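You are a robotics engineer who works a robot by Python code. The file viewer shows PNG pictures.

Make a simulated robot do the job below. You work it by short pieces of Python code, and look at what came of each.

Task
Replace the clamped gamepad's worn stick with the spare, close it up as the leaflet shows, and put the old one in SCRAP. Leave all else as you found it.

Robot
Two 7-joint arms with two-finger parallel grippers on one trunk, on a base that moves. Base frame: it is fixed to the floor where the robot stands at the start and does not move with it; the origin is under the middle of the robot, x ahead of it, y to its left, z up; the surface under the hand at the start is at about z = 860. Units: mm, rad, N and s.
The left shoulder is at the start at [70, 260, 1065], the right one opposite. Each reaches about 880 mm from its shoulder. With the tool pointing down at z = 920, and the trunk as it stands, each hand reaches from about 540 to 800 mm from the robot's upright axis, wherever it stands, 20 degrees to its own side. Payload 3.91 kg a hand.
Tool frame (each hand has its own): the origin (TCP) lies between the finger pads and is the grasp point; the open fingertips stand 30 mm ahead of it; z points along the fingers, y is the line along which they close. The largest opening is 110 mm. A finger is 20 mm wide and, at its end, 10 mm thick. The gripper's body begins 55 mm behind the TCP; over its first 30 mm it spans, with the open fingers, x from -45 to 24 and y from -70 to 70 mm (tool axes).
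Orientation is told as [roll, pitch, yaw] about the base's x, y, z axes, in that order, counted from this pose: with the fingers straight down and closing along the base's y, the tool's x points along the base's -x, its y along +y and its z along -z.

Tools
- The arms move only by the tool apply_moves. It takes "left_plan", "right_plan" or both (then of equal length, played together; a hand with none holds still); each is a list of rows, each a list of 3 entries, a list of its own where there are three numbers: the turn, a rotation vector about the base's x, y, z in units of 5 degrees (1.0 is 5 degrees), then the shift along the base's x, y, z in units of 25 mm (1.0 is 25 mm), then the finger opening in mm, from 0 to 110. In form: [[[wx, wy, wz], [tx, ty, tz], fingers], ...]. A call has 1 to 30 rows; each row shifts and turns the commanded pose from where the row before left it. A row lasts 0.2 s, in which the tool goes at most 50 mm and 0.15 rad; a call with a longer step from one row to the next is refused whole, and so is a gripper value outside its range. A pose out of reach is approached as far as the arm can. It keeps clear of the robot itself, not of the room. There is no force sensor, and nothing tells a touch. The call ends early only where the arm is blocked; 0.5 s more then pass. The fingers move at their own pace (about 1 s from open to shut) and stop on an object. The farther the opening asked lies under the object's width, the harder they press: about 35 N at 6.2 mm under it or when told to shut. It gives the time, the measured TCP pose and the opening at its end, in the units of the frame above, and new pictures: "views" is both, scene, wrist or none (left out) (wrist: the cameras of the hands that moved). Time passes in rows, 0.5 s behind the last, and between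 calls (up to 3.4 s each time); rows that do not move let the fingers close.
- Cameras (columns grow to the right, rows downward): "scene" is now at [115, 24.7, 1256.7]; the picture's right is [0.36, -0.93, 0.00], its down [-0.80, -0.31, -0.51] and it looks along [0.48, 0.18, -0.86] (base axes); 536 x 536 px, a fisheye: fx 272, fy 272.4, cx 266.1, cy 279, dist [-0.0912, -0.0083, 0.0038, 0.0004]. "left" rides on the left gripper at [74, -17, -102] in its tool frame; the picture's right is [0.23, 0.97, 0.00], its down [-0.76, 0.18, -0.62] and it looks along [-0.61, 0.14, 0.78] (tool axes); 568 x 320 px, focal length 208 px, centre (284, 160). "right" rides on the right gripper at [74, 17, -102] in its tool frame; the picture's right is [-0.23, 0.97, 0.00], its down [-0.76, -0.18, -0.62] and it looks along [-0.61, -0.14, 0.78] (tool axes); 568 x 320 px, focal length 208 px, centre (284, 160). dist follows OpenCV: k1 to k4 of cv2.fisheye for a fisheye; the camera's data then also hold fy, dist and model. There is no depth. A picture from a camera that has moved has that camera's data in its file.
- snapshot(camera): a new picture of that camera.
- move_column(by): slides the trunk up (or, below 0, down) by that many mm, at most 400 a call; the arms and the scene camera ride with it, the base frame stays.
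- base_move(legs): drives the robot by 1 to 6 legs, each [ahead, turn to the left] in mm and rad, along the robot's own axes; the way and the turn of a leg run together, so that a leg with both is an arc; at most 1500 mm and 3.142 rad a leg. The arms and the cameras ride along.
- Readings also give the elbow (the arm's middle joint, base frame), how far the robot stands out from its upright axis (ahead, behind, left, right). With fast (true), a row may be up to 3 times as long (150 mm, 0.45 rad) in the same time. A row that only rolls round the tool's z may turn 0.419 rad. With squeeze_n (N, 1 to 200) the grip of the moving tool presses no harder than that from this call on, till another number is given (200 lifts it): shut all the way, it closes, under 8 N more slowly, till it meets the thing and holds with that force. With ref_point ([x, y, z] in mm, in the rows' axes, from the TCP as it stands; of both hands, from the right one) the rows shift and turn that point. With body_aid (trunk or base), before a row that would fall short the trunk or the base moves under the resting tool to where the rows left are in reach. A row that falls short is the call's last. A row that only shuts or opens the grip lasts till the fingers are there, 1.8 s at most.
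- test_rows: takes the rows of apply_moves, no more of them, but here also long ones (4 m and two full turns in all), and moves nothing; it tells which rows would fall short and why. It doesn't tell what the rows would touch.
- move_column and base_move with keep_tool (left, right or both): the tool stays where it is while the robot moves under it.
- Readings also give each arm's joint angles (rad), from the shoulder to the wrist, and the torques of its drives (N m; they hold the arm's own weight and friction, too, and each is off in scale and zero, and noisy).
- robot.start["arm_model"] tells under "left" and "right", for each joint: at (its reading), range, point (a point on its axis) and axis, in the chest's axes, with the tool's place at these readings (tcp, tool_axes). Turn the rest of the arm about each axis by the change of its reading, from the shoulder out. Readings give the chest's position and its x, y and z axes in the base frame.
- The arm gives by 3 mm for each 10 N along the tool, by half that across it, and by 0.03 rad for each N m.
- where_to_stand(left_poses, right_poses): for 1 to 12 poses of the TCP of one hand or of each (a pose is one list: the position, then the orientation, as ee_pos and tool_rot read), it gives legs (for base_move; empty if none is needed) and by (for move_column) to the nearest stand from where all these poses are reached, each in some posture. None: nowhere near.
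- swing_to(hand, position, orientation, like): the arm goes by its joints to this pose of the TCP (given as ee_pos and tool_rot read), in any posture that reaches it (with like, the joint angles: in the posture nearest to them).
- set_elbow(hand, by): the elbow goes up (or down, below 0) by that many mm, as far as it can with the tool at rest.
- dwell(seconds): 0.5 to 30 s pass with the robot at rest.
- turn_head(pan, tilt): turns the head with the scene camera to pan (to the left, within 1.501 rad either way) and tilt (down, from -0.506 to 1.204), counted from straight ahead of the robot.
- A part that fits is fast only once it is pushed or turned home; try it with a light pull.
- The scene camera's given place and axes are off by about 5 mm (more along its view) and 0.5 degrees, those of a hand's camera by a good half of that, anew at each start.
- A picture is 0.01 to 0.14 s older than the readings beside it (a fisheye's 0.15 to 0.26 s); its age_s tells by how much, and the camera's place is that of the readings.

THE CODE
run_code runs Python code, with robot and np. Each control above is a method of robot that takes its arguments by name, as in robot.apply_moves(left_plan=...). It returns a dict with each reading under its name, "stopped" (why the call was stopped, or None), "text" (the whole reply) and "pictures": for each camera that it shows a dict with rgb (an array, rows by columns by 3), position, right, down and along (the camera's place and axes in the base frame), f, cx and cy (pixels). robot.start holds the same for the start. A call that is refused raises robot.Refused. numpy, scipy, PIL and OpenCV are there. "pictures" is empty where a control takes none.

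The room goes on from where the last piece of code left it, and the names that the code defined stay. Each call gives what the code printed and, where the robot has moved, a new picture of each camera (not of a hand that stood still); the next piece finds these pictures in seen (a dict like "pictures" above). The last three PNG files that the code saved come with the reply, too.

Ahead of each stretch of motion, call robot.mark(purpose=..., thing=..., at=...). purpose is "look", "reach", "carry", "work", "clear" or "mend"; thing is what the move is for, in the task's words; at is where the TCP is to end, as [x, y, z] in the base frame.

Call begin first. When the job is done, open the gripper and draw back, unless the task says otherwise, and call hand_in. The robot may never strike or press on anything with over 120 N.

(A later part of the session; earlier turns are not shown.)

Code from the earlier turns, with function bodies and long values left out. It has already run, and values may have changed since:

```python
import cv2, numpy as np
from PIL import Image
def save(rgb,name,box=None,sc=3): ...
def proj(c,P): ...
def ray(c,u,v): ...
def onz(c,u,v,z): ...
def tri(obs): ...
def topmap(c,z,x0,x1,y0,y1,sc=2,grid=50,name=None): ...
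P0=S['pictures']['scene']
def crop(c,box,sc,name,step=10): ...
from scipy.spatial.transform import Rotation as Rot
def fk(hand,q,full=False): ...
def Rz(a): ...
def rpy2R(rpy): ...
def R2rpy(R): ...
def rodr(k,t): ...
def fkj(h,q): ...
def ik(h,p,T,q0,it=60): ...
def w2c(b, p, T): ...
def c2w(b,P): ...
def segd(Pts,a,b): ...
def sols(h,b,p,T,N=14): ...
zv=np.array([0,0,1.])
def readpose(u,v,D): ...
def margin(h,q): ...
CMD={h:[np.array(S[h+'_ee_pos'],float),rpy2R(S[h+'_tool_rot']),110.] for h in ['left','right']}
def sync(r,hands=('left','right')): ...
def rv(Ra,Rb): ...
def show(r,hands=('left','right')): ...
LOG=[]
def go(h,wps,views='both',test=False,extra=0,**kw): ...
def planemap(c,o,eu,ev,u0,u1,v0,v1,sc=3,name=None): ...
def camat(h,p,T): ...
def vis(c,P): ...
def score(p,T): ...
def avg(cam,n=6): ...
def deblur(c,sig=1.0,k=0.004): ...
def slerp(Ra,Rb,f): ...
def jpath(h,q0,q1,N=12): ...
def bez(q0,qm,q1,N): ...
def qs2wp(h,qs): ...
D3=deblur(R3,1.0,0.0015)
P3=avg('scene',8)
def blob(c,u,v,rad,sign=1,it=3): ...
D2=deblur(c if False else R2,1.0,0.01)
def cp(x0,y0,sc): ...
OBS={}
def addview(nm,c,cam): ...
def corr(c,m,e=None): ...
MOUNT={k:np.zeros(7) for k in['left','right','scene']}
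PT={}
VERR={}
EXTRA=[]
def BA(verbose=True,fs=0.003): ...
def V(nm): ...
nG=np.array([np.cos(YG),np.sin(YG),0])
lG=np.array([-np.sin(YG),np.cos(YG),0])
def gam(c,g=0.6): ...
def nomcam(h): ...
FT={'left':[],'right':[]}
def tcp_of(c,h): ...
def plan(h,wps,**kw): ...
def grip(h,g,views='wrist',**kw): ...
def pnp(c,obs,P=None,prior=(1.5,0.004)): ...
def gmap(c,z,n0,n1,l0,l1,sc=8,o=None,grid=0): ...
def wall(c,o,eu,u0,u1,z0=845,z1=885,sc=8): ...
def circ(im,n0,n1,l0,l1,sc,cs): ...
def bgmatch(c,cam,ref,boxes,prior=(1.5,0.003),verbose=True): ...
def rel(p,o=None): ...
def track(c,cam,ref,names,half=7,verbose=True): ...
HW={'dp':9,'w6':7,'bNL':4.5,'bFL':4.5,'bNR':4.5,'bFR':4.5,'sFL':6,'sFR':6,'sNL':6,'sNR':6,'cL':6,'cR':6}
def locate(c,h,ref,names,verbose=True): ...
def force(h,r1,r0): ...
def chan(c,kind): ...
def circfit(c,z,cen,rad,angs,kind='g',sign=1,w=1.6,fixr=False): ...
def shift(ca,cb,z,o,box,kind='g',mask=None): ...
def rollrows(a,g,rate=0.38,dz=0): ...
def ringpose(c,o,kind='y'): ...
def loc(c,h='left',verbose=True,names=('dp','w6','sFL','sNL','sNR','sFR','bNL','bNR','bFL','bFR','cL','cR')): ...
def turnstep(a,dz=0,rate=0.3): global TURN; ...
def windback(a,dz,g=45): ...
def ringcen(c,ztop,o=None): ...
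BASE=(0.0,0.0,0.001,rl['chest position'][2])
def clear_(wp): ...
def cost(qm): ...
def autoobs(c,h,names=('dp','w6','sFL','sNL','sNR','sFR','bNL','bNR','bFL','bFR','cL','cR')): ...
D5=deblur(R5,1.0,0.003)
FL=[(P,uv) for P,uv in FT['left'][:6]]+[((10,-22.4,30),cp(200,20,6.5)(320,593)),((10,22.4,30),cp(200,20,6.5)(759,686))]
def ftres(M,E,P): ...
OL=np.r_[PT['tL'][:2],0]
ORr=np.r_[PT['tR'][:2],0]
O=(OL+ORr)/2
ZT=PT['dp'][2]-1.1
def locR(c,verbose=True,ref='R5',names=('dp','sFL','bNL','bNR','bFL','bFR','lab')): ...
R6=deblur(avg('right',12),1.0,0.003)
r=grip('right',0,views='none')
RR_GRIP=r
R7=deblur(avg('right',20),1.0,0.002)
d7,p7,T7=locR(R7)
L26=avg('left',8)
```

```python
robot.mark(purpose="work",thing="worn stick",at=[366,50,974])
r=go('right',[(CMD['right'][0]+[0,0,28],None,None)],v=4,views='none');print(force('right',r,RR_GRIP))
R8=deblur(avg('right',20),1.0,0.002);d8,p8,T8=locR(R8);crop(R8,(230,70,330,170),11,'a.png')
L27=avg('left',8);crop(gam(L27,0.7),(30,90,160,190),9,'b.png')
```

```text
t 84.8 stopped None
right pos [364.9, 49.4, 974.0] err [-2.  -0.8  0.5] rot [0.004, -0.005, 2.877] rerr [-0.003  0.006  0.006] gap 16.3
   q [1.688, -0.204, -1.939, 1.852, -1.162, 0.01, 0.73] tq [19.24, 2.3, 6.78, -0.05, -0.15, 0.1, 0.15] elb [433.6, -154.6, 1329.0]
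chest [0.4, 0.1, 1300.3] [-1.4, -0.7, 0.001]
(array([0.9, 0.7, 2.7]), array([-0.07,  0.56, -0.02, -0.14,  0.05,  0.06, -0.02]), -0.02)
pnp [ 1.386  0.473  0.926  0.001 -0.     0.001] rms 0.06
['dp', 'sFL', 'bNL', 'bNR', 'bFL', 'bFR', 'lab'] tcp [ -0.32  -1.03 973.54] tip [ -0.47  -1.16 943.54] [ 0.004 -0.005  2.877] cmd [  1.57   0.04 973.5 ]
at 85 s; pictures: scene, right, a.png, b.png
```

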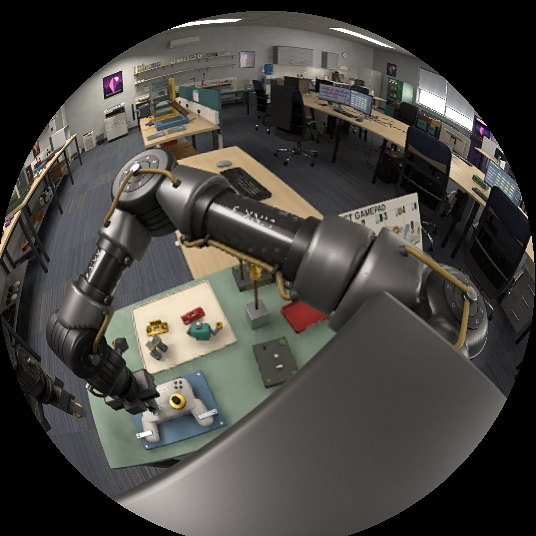

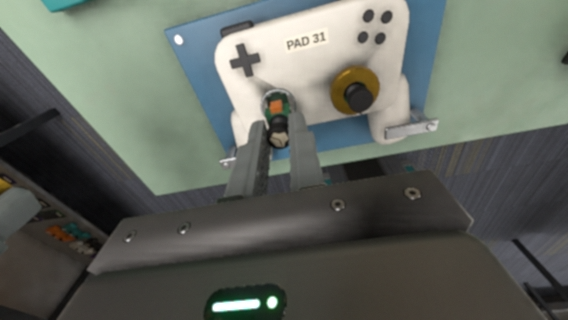

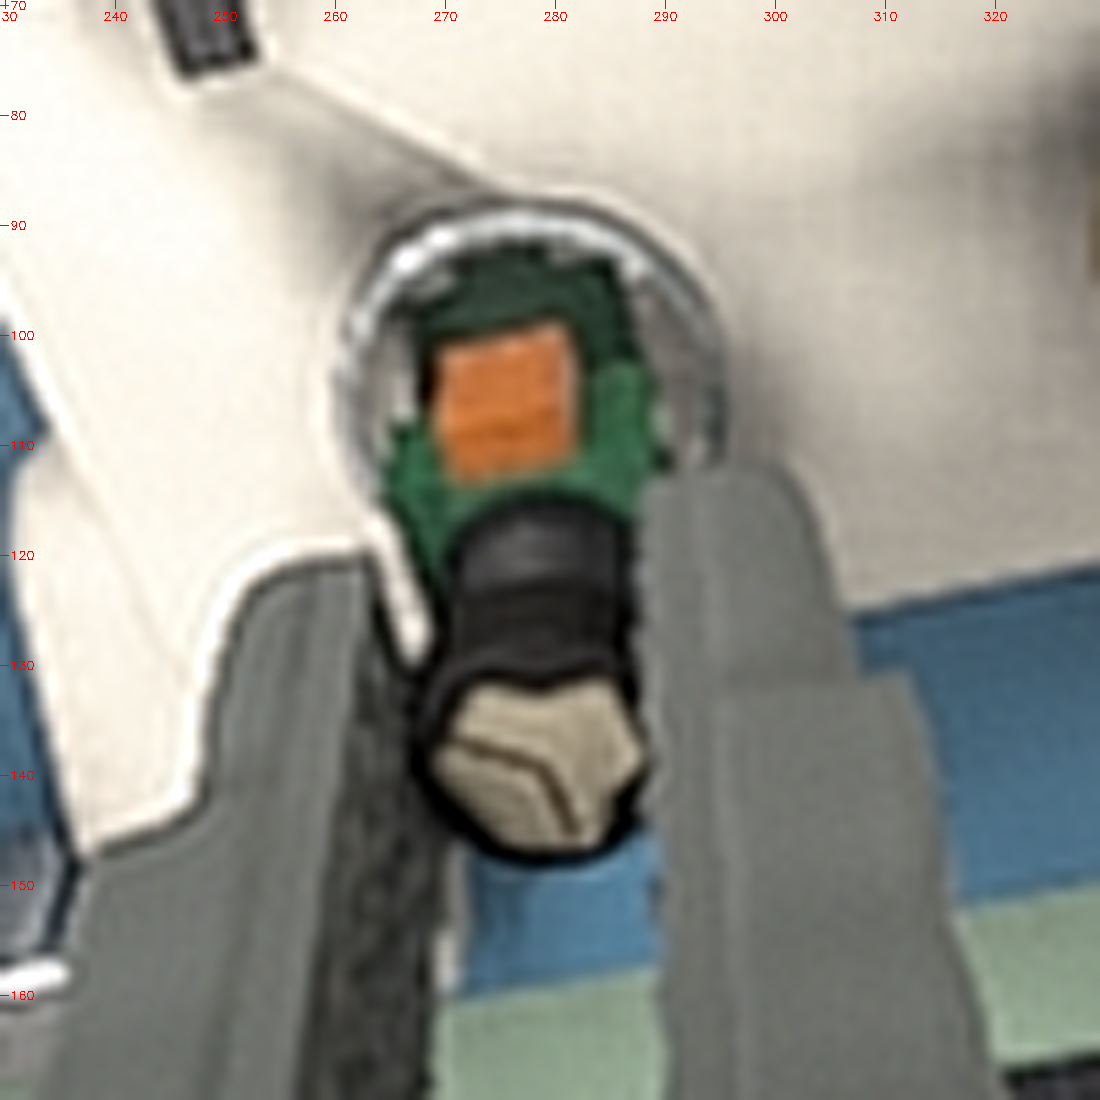

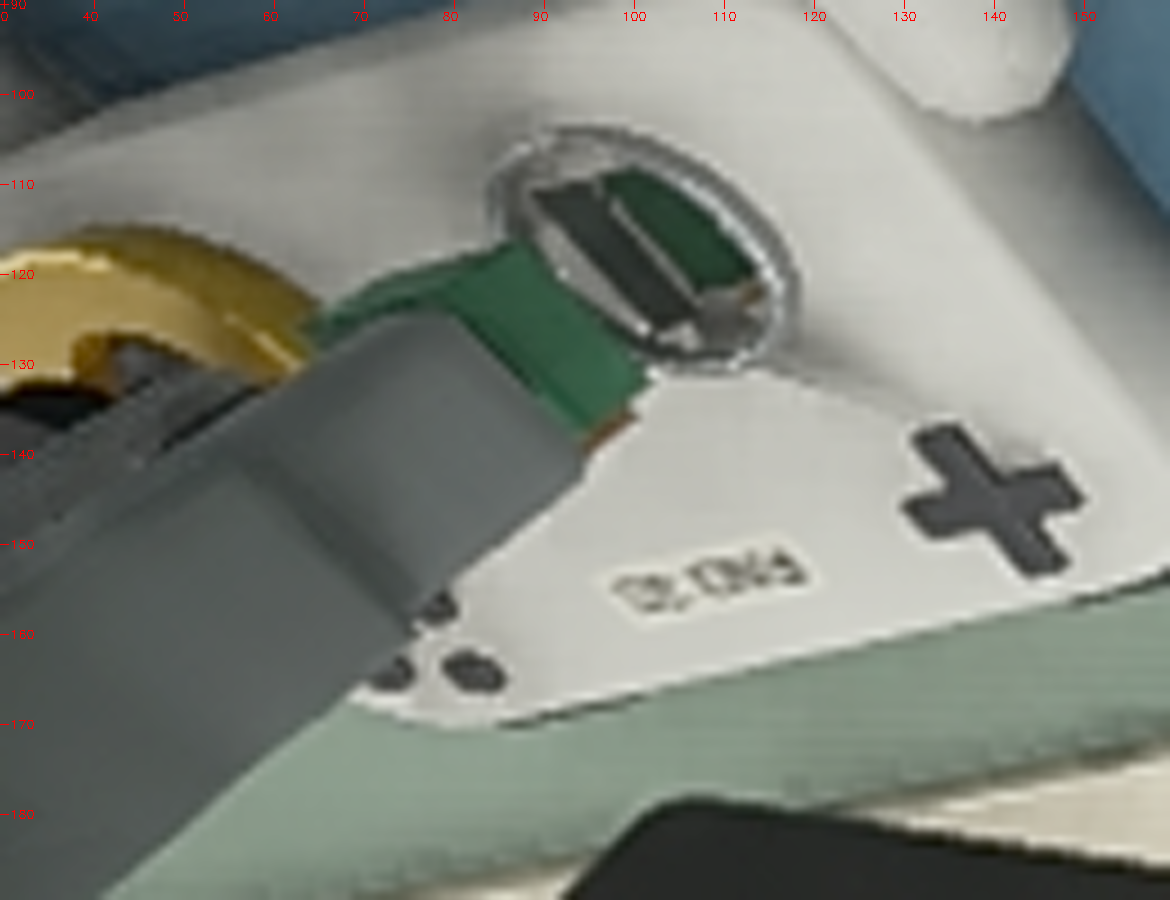

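```python
cP0,cP1,cP3,cR0,cR2=V('P0'),V('P1'),V('P3'),V('R0'),V('R2');cR3=corr(D3,MOUNT['right'])
crop(P0,(455,300,530,390),12,'a.png')
crop(P3,(225,195,435,345),6.5,'b.png')
crop(D2,(0,0,235,175),6,'c.png')
```

```text
at 85 s; pictures: a.png, b.png, c.png
```

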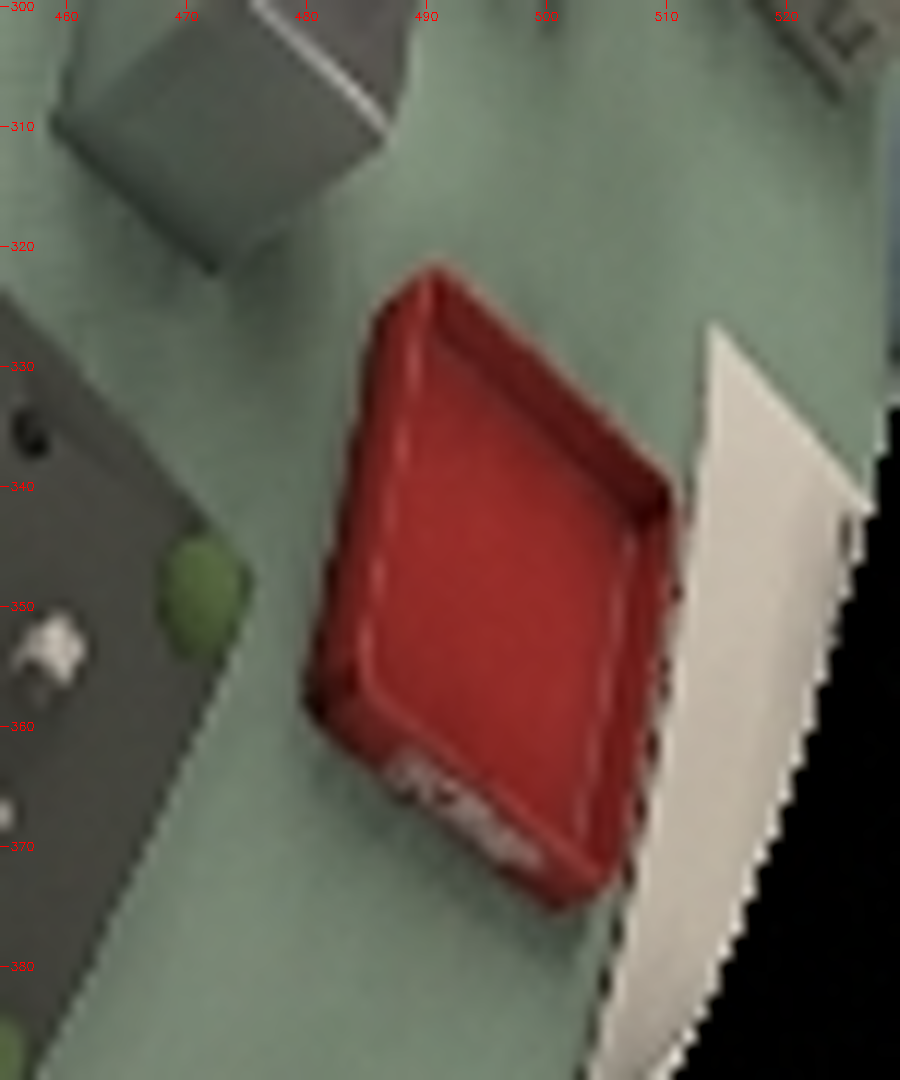

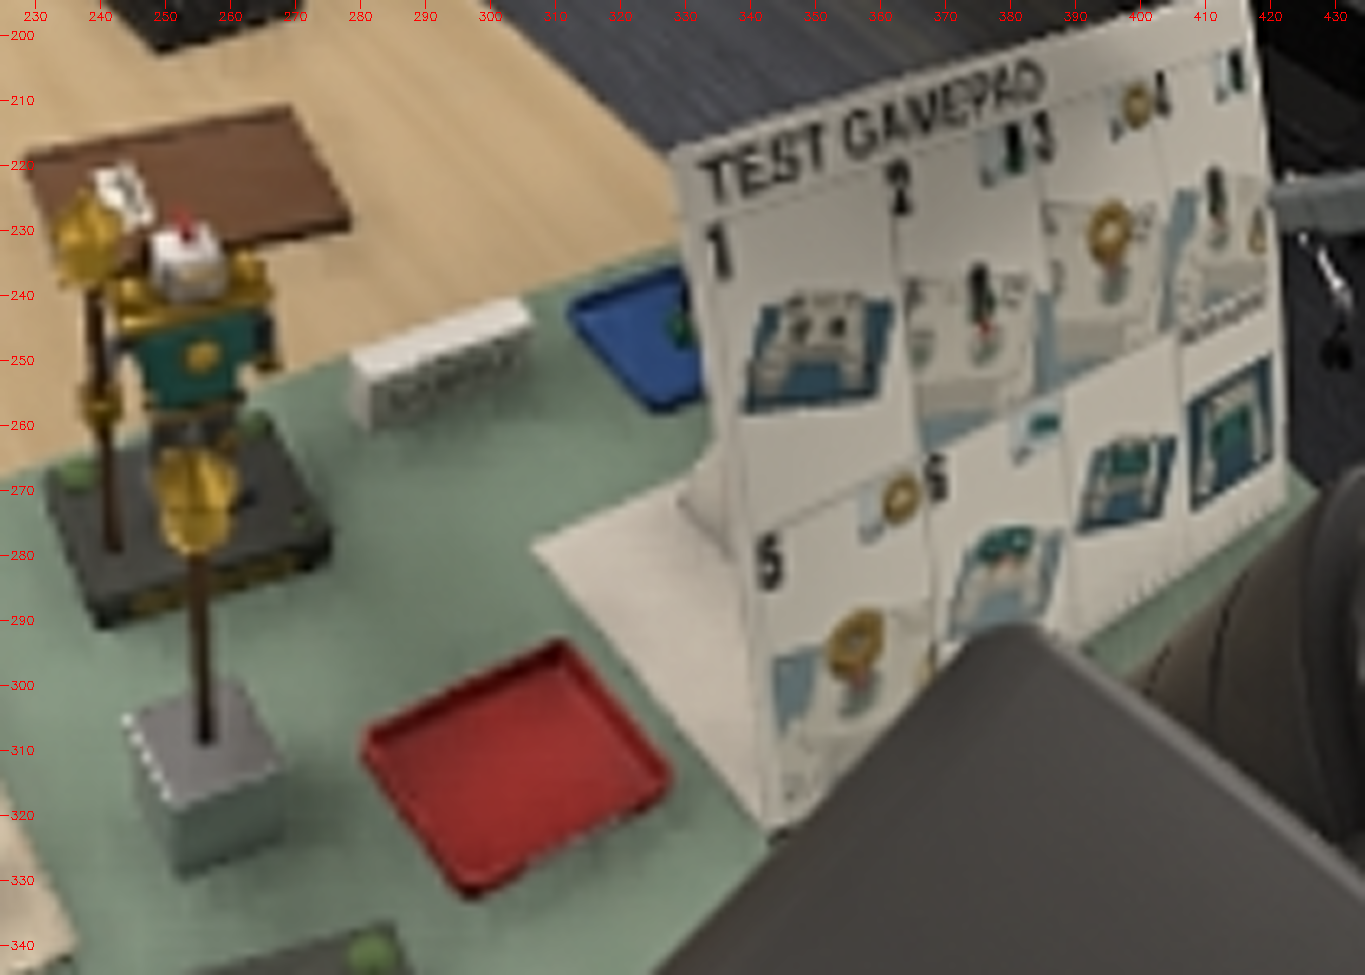

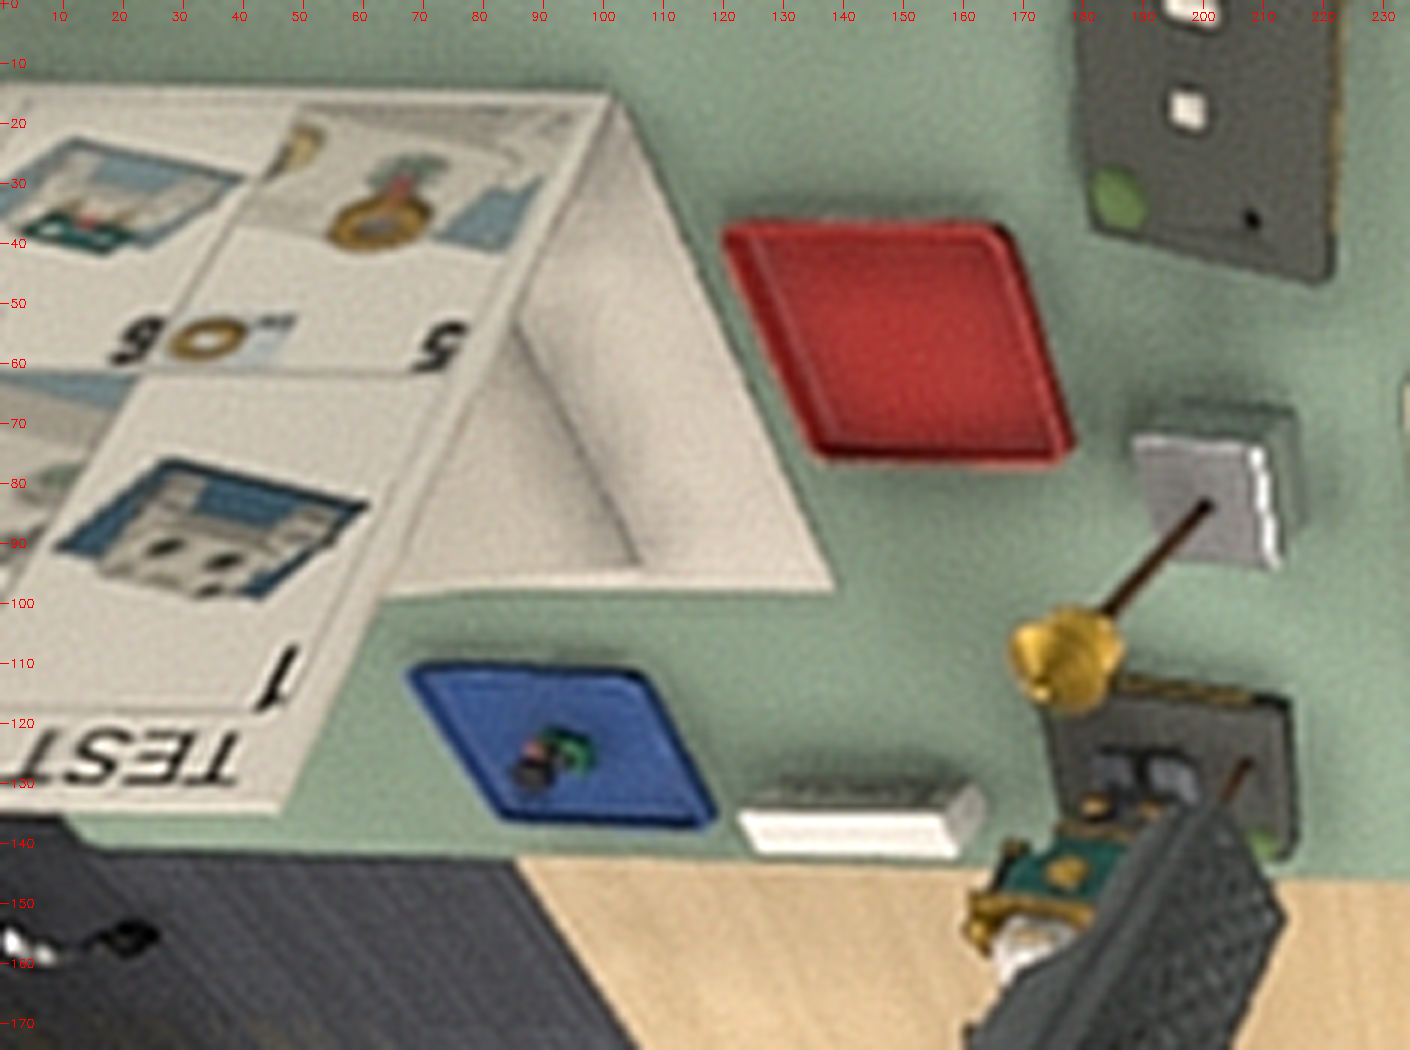

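```python
a=cp(455,300,12);b=cp(225,195,6.5);c_=cp(0,0,6);e=cp(300,110,7);g=cp(0,0,2.5)
Q={}
def T3(nm,*obs):
    p,res=tri([(c,*uv) for c,uv in obs]);Q[nm]=p;print(nm,p.round(1),rel(p).round(0),np.abs(res).max().round(1))
T3('lfTL',(cP3,b(669,149)),(cR2,c_(279,813)),(cP1,e(288,127)))
T3('lfBL',(cR2,c_(611,94)),(cP1,e(473,1088)),(cR3,g(280,445)))
T3('lfTR',(cP1,e(928,175)),(cR3,g(1008,5)))
T3('lfBR',(cP3,b(1286,505)),(cR3,g(820,441)))
T3('foot',(cP3,b(529,547)),(cR2,c_(836,591)),(cP1,e(120,762)))
T3('redFL',(cP0,a(433,260)),(cP3,b(361,738)),(cR2,c_(1070,464)))
T3('redFR',(cP0,a(676,490)),(cP3,b(562,637)),(cR2,c_(815,463)))
T3('redNR',(cP0,a(612,878)),(cP3,b(674,777)),(cR2,c_(721,229)))
T3('spearfoot',(cP3,b(206,743)),(cR2,c_(1207,505)),(cP1,g(638,597)))
T3('speartip',(cR2,c_(1038,693)),(cP1,g(634,408)),(cR0,g(170,578)))
T3('plume',(cP3,b(185,222)),(cP1,g(631,373)))
T3('spear2',(cP3,b(82,190)),(cP1,g(583,339)))
T3('blueFL',(cP3,b(568,308)),(cR2,c_(712,828)),(cP1,e(146,519)))
T3('sign',(cP3,b(520,298)),(cR2,c_(757,856)),(cP1,g(783,451)))
T3('sparecap',(cR2,c_(533,770)),(cP1,e(305,502)))
nf=(Q['redNR']-OL)@nG
ims=[planemap(c,np.r_[OL[:2],0]+nf*nG,-lG,zv,400,540,850,890,9) for c in(cP0,cP1)];Image.fromarray(np.vstack(ims)).save('a.png')
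```

```text
lfTL [ 387.6 -527.2 1123.2] [ 176. -551. 1123.] 1.7
lfBL [ 241.1 -490.6  860.7] [  25. -555.  861.] 0.6
lfTR [ 279.1 -929.5 1126.6] [ 179. -967. 1127.] 1.2
lfBR [ 134.9 -898.6  860.7] [  32. -976.  861.] 0.2
foot [ 428.2 -538.9  856.1] [ 218. -551.  856.] 0.5
redFL [ 395.1 -386.7  880.8] [ 146. -413.  881.] 1.2
redFR [ 371.3 -492.5  878.6] [ 151. -522.  879.] 0.6
redNR [ 286.9 -469.3  879.9] [  64. -522.  880.] 1.0
spearfoot [ 417.1 -319.8  918.6] [ 149. -343.  919.] 0.6
speartip [ 418.5 -321.4 1082.9] [ 151. -344. 1083.] 1.8
plume [ 550.7 -431.3 1042.6] [ 308. -415. 1043.] 0.3
spear2 [ 543.6 -375.1 1093.3] [ 286. -362. 1093.] 0.3
blueFL [ 519.3 -670.7  875.8] [ 341. -654.  876.] 0.9
sign [ 531.8 -643.6  891.7] [ 346. -624.  892.] 1.1
sparecap [ 460.7 -701.6  902.8] [ 293. -699.  903.] 0.8
at 85 s; pictures: a.png
```

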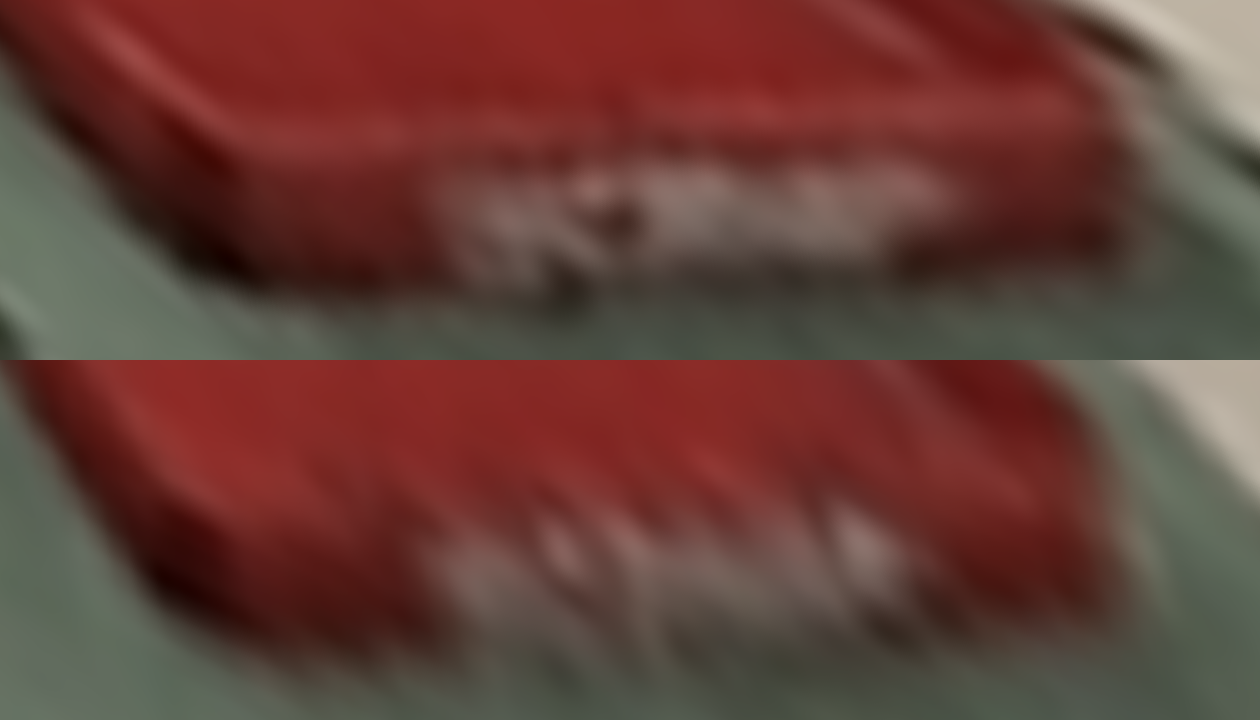

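```python
def W(n,l_,z): return np.r_[OL[:2],0]+n*nG+l_*lG+[0,0,z]
LFp=np.array([W(27+150*s,-552-w,861+263*s) for s in np.linspace(0,1,28) for w in np.r_[np.arange(0,250,10),np.arange(250,421,30)]])
strut=np.array([W(27+a_*180,-552-w,861+zz) for w in(65,355) for a_ in np.linspace(0,1,12) for zz in np.arange(0,200,15) if zz<=263*a_*180/150 and zz<=200*(1-a_)/0.37])
def cyl(n,l_,z0,z1,rad): return [W(n+rad*np.cos(t),l_+rad*np.sin(t),z) for z in np.arange(z0,z1+1,10) for t in np.arange(0,6.28,0.8)]
OB={'leaflet':np.vstack([LFp,strut]),'spear':np.array(cyl(150,-343,920,1040,4)+cyl(151,-344,1035,1085,18)+cyl(150,-343,880,920,32)),
    'figure':np.array(cyl(308,-415,880,1045,42)+cyl(286,-362,880,1095,18)),'sign':np.array([W(n,l_,892) for n in(320,346) for l_ in np.arange(-625,-520,10)]),
    'base':np.array([W(n,l_,900) for n in np.arange(-70,90,15) for l_ in np.arange(-385,-280,15)]),'parts':np.array(cyl(170,-50,880,950,45)+cyl(190,-190,880,950,55)),'pad':np.array(cyl(0,-64,900,930,20))}
BOX=[((-10,10),(-30,30),(-55,32)),((-45,24),(-76,76),(-135,-55)),((24,100),(-12,46),(-150,-85)),((-45,45),(-45,45),(-235,-135))]
def boxd(P,b):
    lo=np.array([x[0] for x in b]);hi=np.array([x[1] for x in b]);return np.linalg.norm(np.maximum(0,np.maximum(lo-P,P-hi)),axis=1).min()
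def handclear(p,T,held=True,detail=False):
    bs=BOX+([((-14,14),(-14,14),(15,53))] if held else []);o={k:min(boxd((P-p)@T,b) for b in bs) for k,P in OB.items()}
    return o if detail else min(o.values())
ALLOB=np.vstack(list(OB.values()))
def armclear(Jw): return min(segd(ALLOB,Jw[1],Jw[3])-50,segd(ALLOB,Jw[3],Jw[4])-45,segd(ALLOB,Jw[4],Jw[5])-45)
for yaw in np.arange(-1.3,-4.4,-0.3):
    best=max(((handclear(W(n,l_,916),rpy2R([0,0,yaw])),n,l_) for n in(88,100,115) for l_ in range(-495,-435,8)))
    print(round(yaw,2),np.round(best),{k:round(v) for k,v in handclear(W(best[1],best[2],916),rpy2R([0,0,yaw]),detail=True).items() if v<90})
for yaw in np.arange(-3.4,-6.3,-0.4):
    print('spare',round(yaw,2),{k:round(v) for k,v in handclear(W(293,-699,916),rpy2R([0,0,yaw]),detail=True).items() if v<120})
```

```text
-1.3 [  35.   88. -455.] {'leaflet': 37, 'spear': 35, 'base': 52}
-1.6 [  30.   88. -471.] {'leaflet': 34, 'spear': 30, 'base': 71}
-1.9 [  24.   88. -479.] {'leaflet': 25, 'spear': 24, 'base': 79}
-2.2 [  18.  100. -471.] {'leaflet': 18, 'spear': 20, 'base': 66}
-2.5 [  13.  115. -455.] {'leaflet': 18, 'spear': 13, 'figure': 55, 'base': 47}
-2.8 [  23.  115. -439.] {'leaflet': 25, 'spear': 23, 'figure': 43, 'base': 34}
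-3.1 [  27.  100. -439.] {'leaflet': 28, 'spear': 27, 'figure': 65, 'base': 28}
-3.4 [  29.   88. -447.] {'leaflet': 29, 'spear': 31, 'figure': 80, 'base': 32}
-3.7 [  24.   88. -447.] {'leaflet': 26, 'spear': 24, 'base': 31}
-4.0 [  19.   88. -439.] {'leaflet': 19, 'spear': 20, 'base': 29}
-4.3 [   6.   88. -439.] {'leaflet': 6, 'spear': 15, 'base': 36}
spare -3.4 {'leaflet': 70, 'sign': 47}
spare -3.8 {'leaflet': 57, 'sign': 49}
spare -4.2 {'leaflet': 52, 'sign': 48}
spare -4.6 {'leaflet': 57, 'sign': 54}
spare -5.0 {'leaflet': 60, 'sign': 62}
spare -5.4 {'leaflet': 57, 'sign': 65}
spare -5.8 {'leaflet': 39, 'sign': 60}
spare -6.2 {'leaflet': 34, 'sign': 51}
at 85 s; pictures: none, as the robot has not moved
```

```python
def simpath(h,rows,q0,held=True):
    p,R=CMD[h][0].copy(),CMD[h][1].copy();q=np.array(q0);out=[]
    for row in rows:
        p=p+np.array(row[1])*25;R=Rot.from_rotvec(np.array(row[0])*np.radians(5)).as_matrix()@R
        pc,Tc=w2c(BASE,p,R);qq,J=ik(h,pc,Tc,q)
        if qq is not None:q=qq
        out.append((rel(p).round(),round(handclear(p,R,held)),round(armclear(c2w(BASE,J))) if qq is not None else None,q.round(2)))
    return out
BASE=(0.0,0.0,0.001,1300.5);qR=np.array(LOG[-1]['right_joint angles'])
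for wp in([(W(5,-15,1000),None,None),(W(55,-200,1060),None,None),(W(68,-380,1060),None,None),(W(85,-447,1030),None,None),(W(90,-447,935),None,None)],
          [(W(5,-15,1000),None,None),(W(80,-200,1150),None,None),(W(90,-400,1160),None,None),(W(90,-447,1100),None,None),(W(90,-447,935),None,None)]):
    rows,end,path=plan('right',wp,v=38,rad=30)
    for o in simpath('right',rows,qR):print(*o)
    print(robot.test_rows(right_plan=rows)['text'])
```

```text
[  3.  -6. 984.] 24 202 [ 1.71 -0.18 -1.92  1.88 -1.17  0.02  0.75]
[   9.  -31. 1004.] 21 219 [ 1.75 -0.11 -1.9   1.98 -1.18  0.03  0.77]
[  18.  -65. 1016.] 33 231 [ 1.78 -0.02 -1.89  2.09 -1.19  0.03  0.79]
[  28.  -99. 1027.] 45 236 [ 1.81  0.07 -1.89  2.19 -1.19  0.02  0.79]
[  37. -134. 1039.] 70 219 [ 1.84  0.17 -1.89  2.28 -1.19  0.03  0.77]
[  47. -169. 1050.] 89 198 [ 1.87  0.27 -1.9   2.35 -1.2   0.04  0.74]
[  54. -204. 1058.] 84 178 [ 1.9   0.38 -1.91  2.42 -1.2   0.05  0.69]
[  58. -241. 1060.] 65 160 [ 1.91  0.49 -1.93  2.48 -1.22  0.04  0.64]
[  61. -278. 1060.] 57 None [ 1.91  0.49 -1.93  2.48 -1.22  0.04  0.64]
[  63. -316. 1060.] 55 None [ 1.91  0.49 -1.93  2.48 -1.22  0.04  0.64]
[  66. -353. 1060.] 52 None [ 1.91  0.49 -1.93  2.48 -1.22  0.04  0.64]
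[  71. -389. 1054.] 45 None [ 1.91  0.49 -1.93  2.48 -1.22  0.04  0.64]
[  79. -423. 1041.] 32 125 [ 2.11  1.09 -2.28  2.5  -1.25 -0.03  0.02]
[  85. -444. 1017.] 32 114 [ 2.06  1.16 -2.31  2.44 -1.24 -0.09 -0.1 ]
[  88. -447.  982.] 31 90 [ 1.94  1.15 -2.34  2.38 -1.17 -0.19 -0.17]
[  89. -447.  947.] 29 70 [ 1.83  1.13 -2.35  2.31 -1.08 -0.27 -0.23]
[  90. -447.  935.] 29 65 [ 1.79  1.12 -2.36  2.29 -1.05 -0.29 -0.25]
right hand would fall short: row 10, 11, 12 (row 10: joint 3, 4 at its end (1 is at the shoulder); short by 28.0 mm and 0.017 rad; another posture of the arm reaches the last pose; with body_aid the robot looks for a place from which the rows are in reach)
[  3.  -6. 984.] 24 202 [ 1.71 -0.19 -1.92  1.88 -1.17  0.02  0.75]
[  10.  -27. 1009.] 26 225 [ 1.76 -0.12 -1.89  1.97 -1.19  0.05  0.77]
[  21.  -54. 1032.] 49 244 [ 1.81 -0.04 -1.86  2.06 -1.2   0.07  0.78]
[  32.  -82. 1054.] 71 252 [ 1.86  0.05 -1.84  2.14 -1.2   0.11  0.77]
[  43. -109. 1076.] 96 257 [ 1.91  0.14 -1.82  2.21 -1.21  0.15  0.75]
[  54. -136. 1098.] 124 249 [ 1.96  0.24 -1.81  2.26 -1.22  0.2   0.72]
[  65. -164. 1121.] 131 246 [ 2.01  0.33 -1.79  2.3  -1.23  0.26  0.67]
[  76. -192. 1141.] 124 245 [ 2.06  0.42 -1.79  2.33 -1.25  0.32  0.61]
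[  81. -225. 1151.] 96 238 [ 2.1   0.52 -1.8   2.38 -1.27  0.35  0.56]
[  83. -262. 1153.] 70 228 [ 2.13  0.63 -1.81  2.43 -1.29  0.36  0.5 ]
[  85. -299. 1155.] 46 222 [ 2.16  0.75 -1.83  2.47 -1.32  0.37  0.42]
[  87. -336. 1157.] 37 221 [ 2.19  0.86 -1.85  2.5  -1.37  0.39  0.32]
[  89. -373. 1158.] 39 224 [ 2.26  0.97 -1.93  2.5  -1.4   0.41  0.2 ]
[  90. -405. 1149.] 50 218 [ 2.3   1.06 -2.    2.5  -1.43  0.38  0.09]
[  90. -429. 1123.] 57 197 [ 2.28  1.14 -2.07  2.5  -1.44  0.29  0.  ]
[  90. -444. 1091.] 67 165 [ 2.2   1.2  -2.12  2.48 -1.43  0.18 -0.06]
[  90. -447. 1055.] 38 137 [ 2.1   1.2  -2.16  2.46 -1.37  0.05 -0.09]
[  90. -447. 1018.] 29 115 [ 1.98  1.19 -2.2   2.42 -1.3  -0.08 -0.13]
[  90. -447.  981.] 29 88 [ 1.87  1.18 -2.23  2.37 -1.22 -0.19 -0.18]
[  90. -447.  947.] 29 70 [ 1.76  1.16 -2.25  2.31 -1.13 -0.27 -0.23]
[  90. -447.  935.] 29 65 [ 1.73  1.15 -2.26  2.28 -1.1  -0.3  -0.25]
every row is in reach
at 85 s; pictures: scene
```

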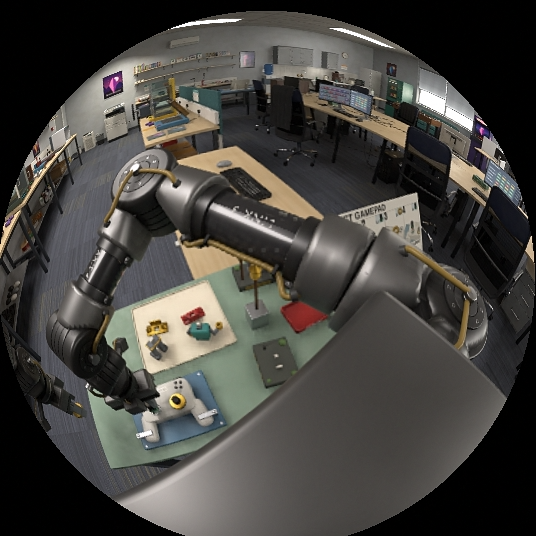

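```python
wp=[(W(3,-10,1000),None,None),(W(85,-190,1165),None,None),(W(94,-400,1170),None,None),(W(92,-447,1120),None,None),(W(92,-447,990),None,None)]
rows,end,path=plan('right',wp,v=38,rad=30);print(min(o[1] for o in simpath('right',rows,qR)[3:]))
t=robot.test_rows(right_plan=rows);print(t['text'])
if 'every row' in t['text']:
    robot.mark(purpose="carry",thing="worn stick, to SCRAP",at=W(92,-447,916).round().tolist())
    r=go('right',wp,v=38,rad=30)
    R9=deblur(avg('right',10),1.0,0.003);P9=avg('scene',4);save(R9['rgb'],'a.png',None,2.5);crop(P9,(200,150,440,380),5,'b.png')
```

```text
27
every row is in reach
t 89.2 stopped None
right pos [332.9, -406.0, 990.0] err [-1.5 -1.3  0. ] rot [0.003, -0.005, 2.877] rerr [-0.002  0.006  0.006] gap 16.3
   q [1.92, 1.169, -2.264, 2.374, -1.216, -0.161, -0.178] tq [12.48, -4.23, 5.04, 1.27, -0.02, 0.12, 0.1] elb [235.2, -598.9, 1343.5]
chest [1.0, 0.6, 1301.8] [-1.4, -0.7, 0.001]
at 89 s; pictures: scene, right, a.png, b.png
```

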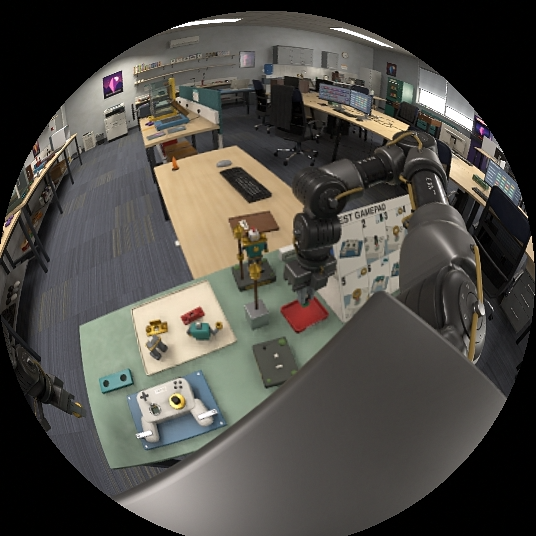

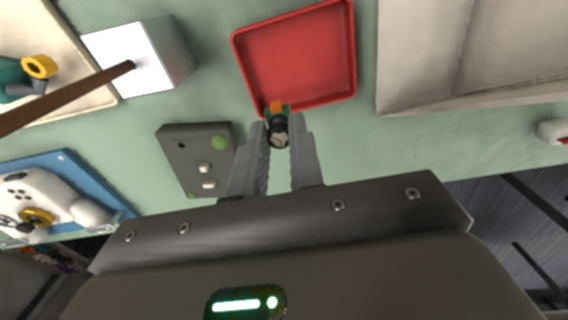

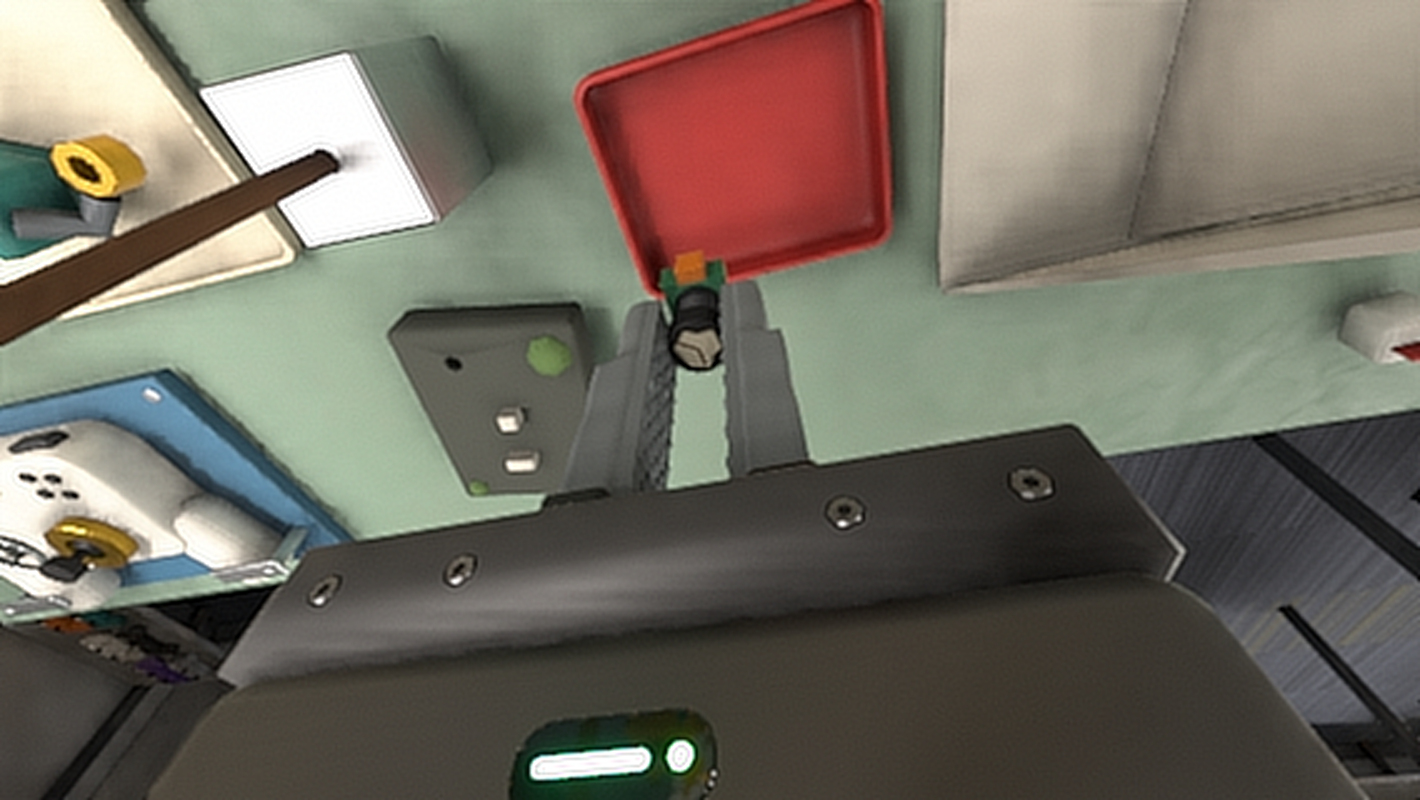

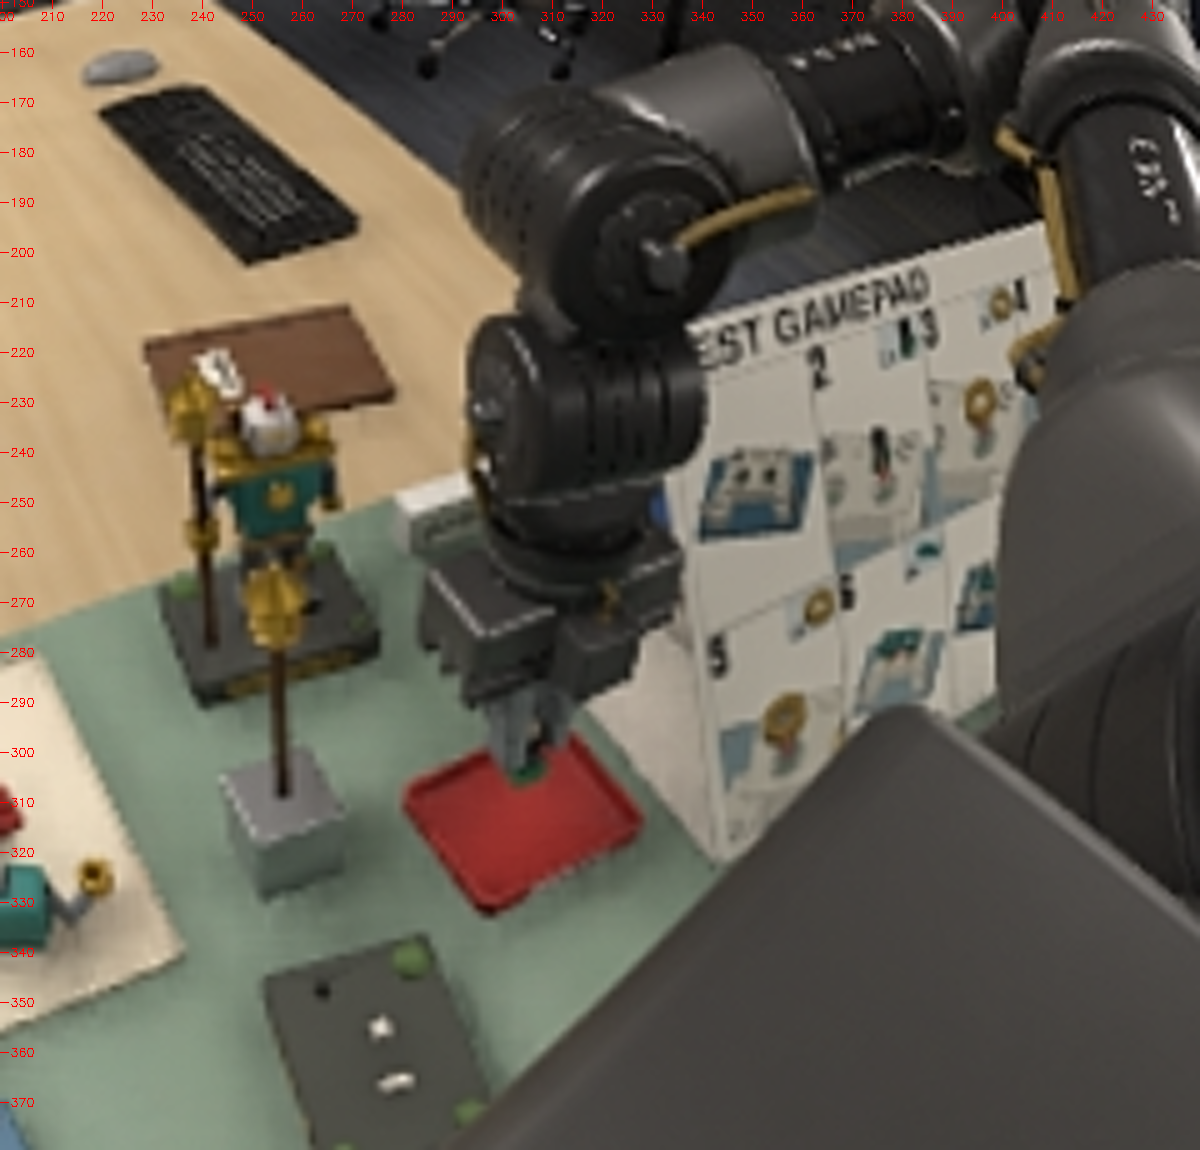

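```python
f=cp(230,70,11)
def onplane(c,uv,o,nrm):
    d=ray(c,*uv);return c['position']+d*((o-c['position'])@nrm)/(d@nrm)
ax=p8+(T8@(T7.T@(np.r_[OL[:2],908]-p7)));print('module top centre now',rel(ax))
for uv in[f(435,347),f(565,322),f(445,437),f(578,415)]:print('tab',rel(onplane(d8,uv,ax+13*nG,nG))-[0,0,p8[2]])
cL=V('L24');g=cp(30,90,9)
for uv in[g(520,242),g(655,368),g(450,292),g(588,432)]:print('side',rel(onplane(cL,uv,ax+9.5*lG,lG))-[0,0,p8[2]])
c9=corr(R9,MOUNT['right']);print('white thing',rel(onz(c9,552,132,875)))
```

```text
module top centre now [ -0.17  -1.01 935.3 ]
tab [ 12.83   3.72 -51.56]
tab [ 12.83  -5.77 -50.71]
tab [ 12.83   2.29 -36.35]
tab [ 12.83  -6.69 -35.18]
side [ -9.57   8.49 -48.09]
side [  7.71   8.49 -49.91]
side [ -9.11   8.49 -37.73]
side [  8.75   8.49 -37.95]
white thing [ -42.04 -761.17  875.  ]
at 89 s; pictures: none, as the robot has not moved
```

```python
r=go('right',[(W(92,-447,913.5),None,None)],v=20,views='none');r0=r
robot.mark(purpose="clear",thing="worn stick in SCRAP",at=W(92,-447,1000).round().tolist())
r=grip('right',34,views='wrist')
R10=deblur(avg('right',10),1.0,0.003);crop(R10,(180,10,400,200),6,'a.png')
```

```text
t 90.9 stopped None
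right pos [330.3, -406.0, 914.0] err [-4.1 -1.3  0.5] rot [0.003, -0.003, 2.877] rerr [-0.002  0.004  0.006] gap 16.3
   q [1.609, 1.155, -2.175, 2.244, -1.101, -0.326, -0.3] tq [11.7, -0.06, 4.77, 2.03, -0.28, 0.18, 0.07] elb [247.7, -595.7, 1292.0]
chest [0.2, 0.2, 1297.9] [-1.4, -0.7, 0.001]
t 91.6 stopped None
right pos [330.4, -406.2, 913.8] err [-4.  -1.5  0.3] rot [0.003, -0.003, 2.877] rerr [-0.002  0.004  0.006] gap 34.4
   q [1.609, 1.155, -2.175, 2.244, -1.101, -0.326, -0.3] tq [11.95, -0.78, 4.9, 1.8, -0.08, 0.14, 0.1] elb [247.7, -595.7, 1292.0]
chest [0.3, 0.0, 1297.9] [-1.4, -0.7, 0.001]
at 92 s; pictures: scene, right, a.png
```

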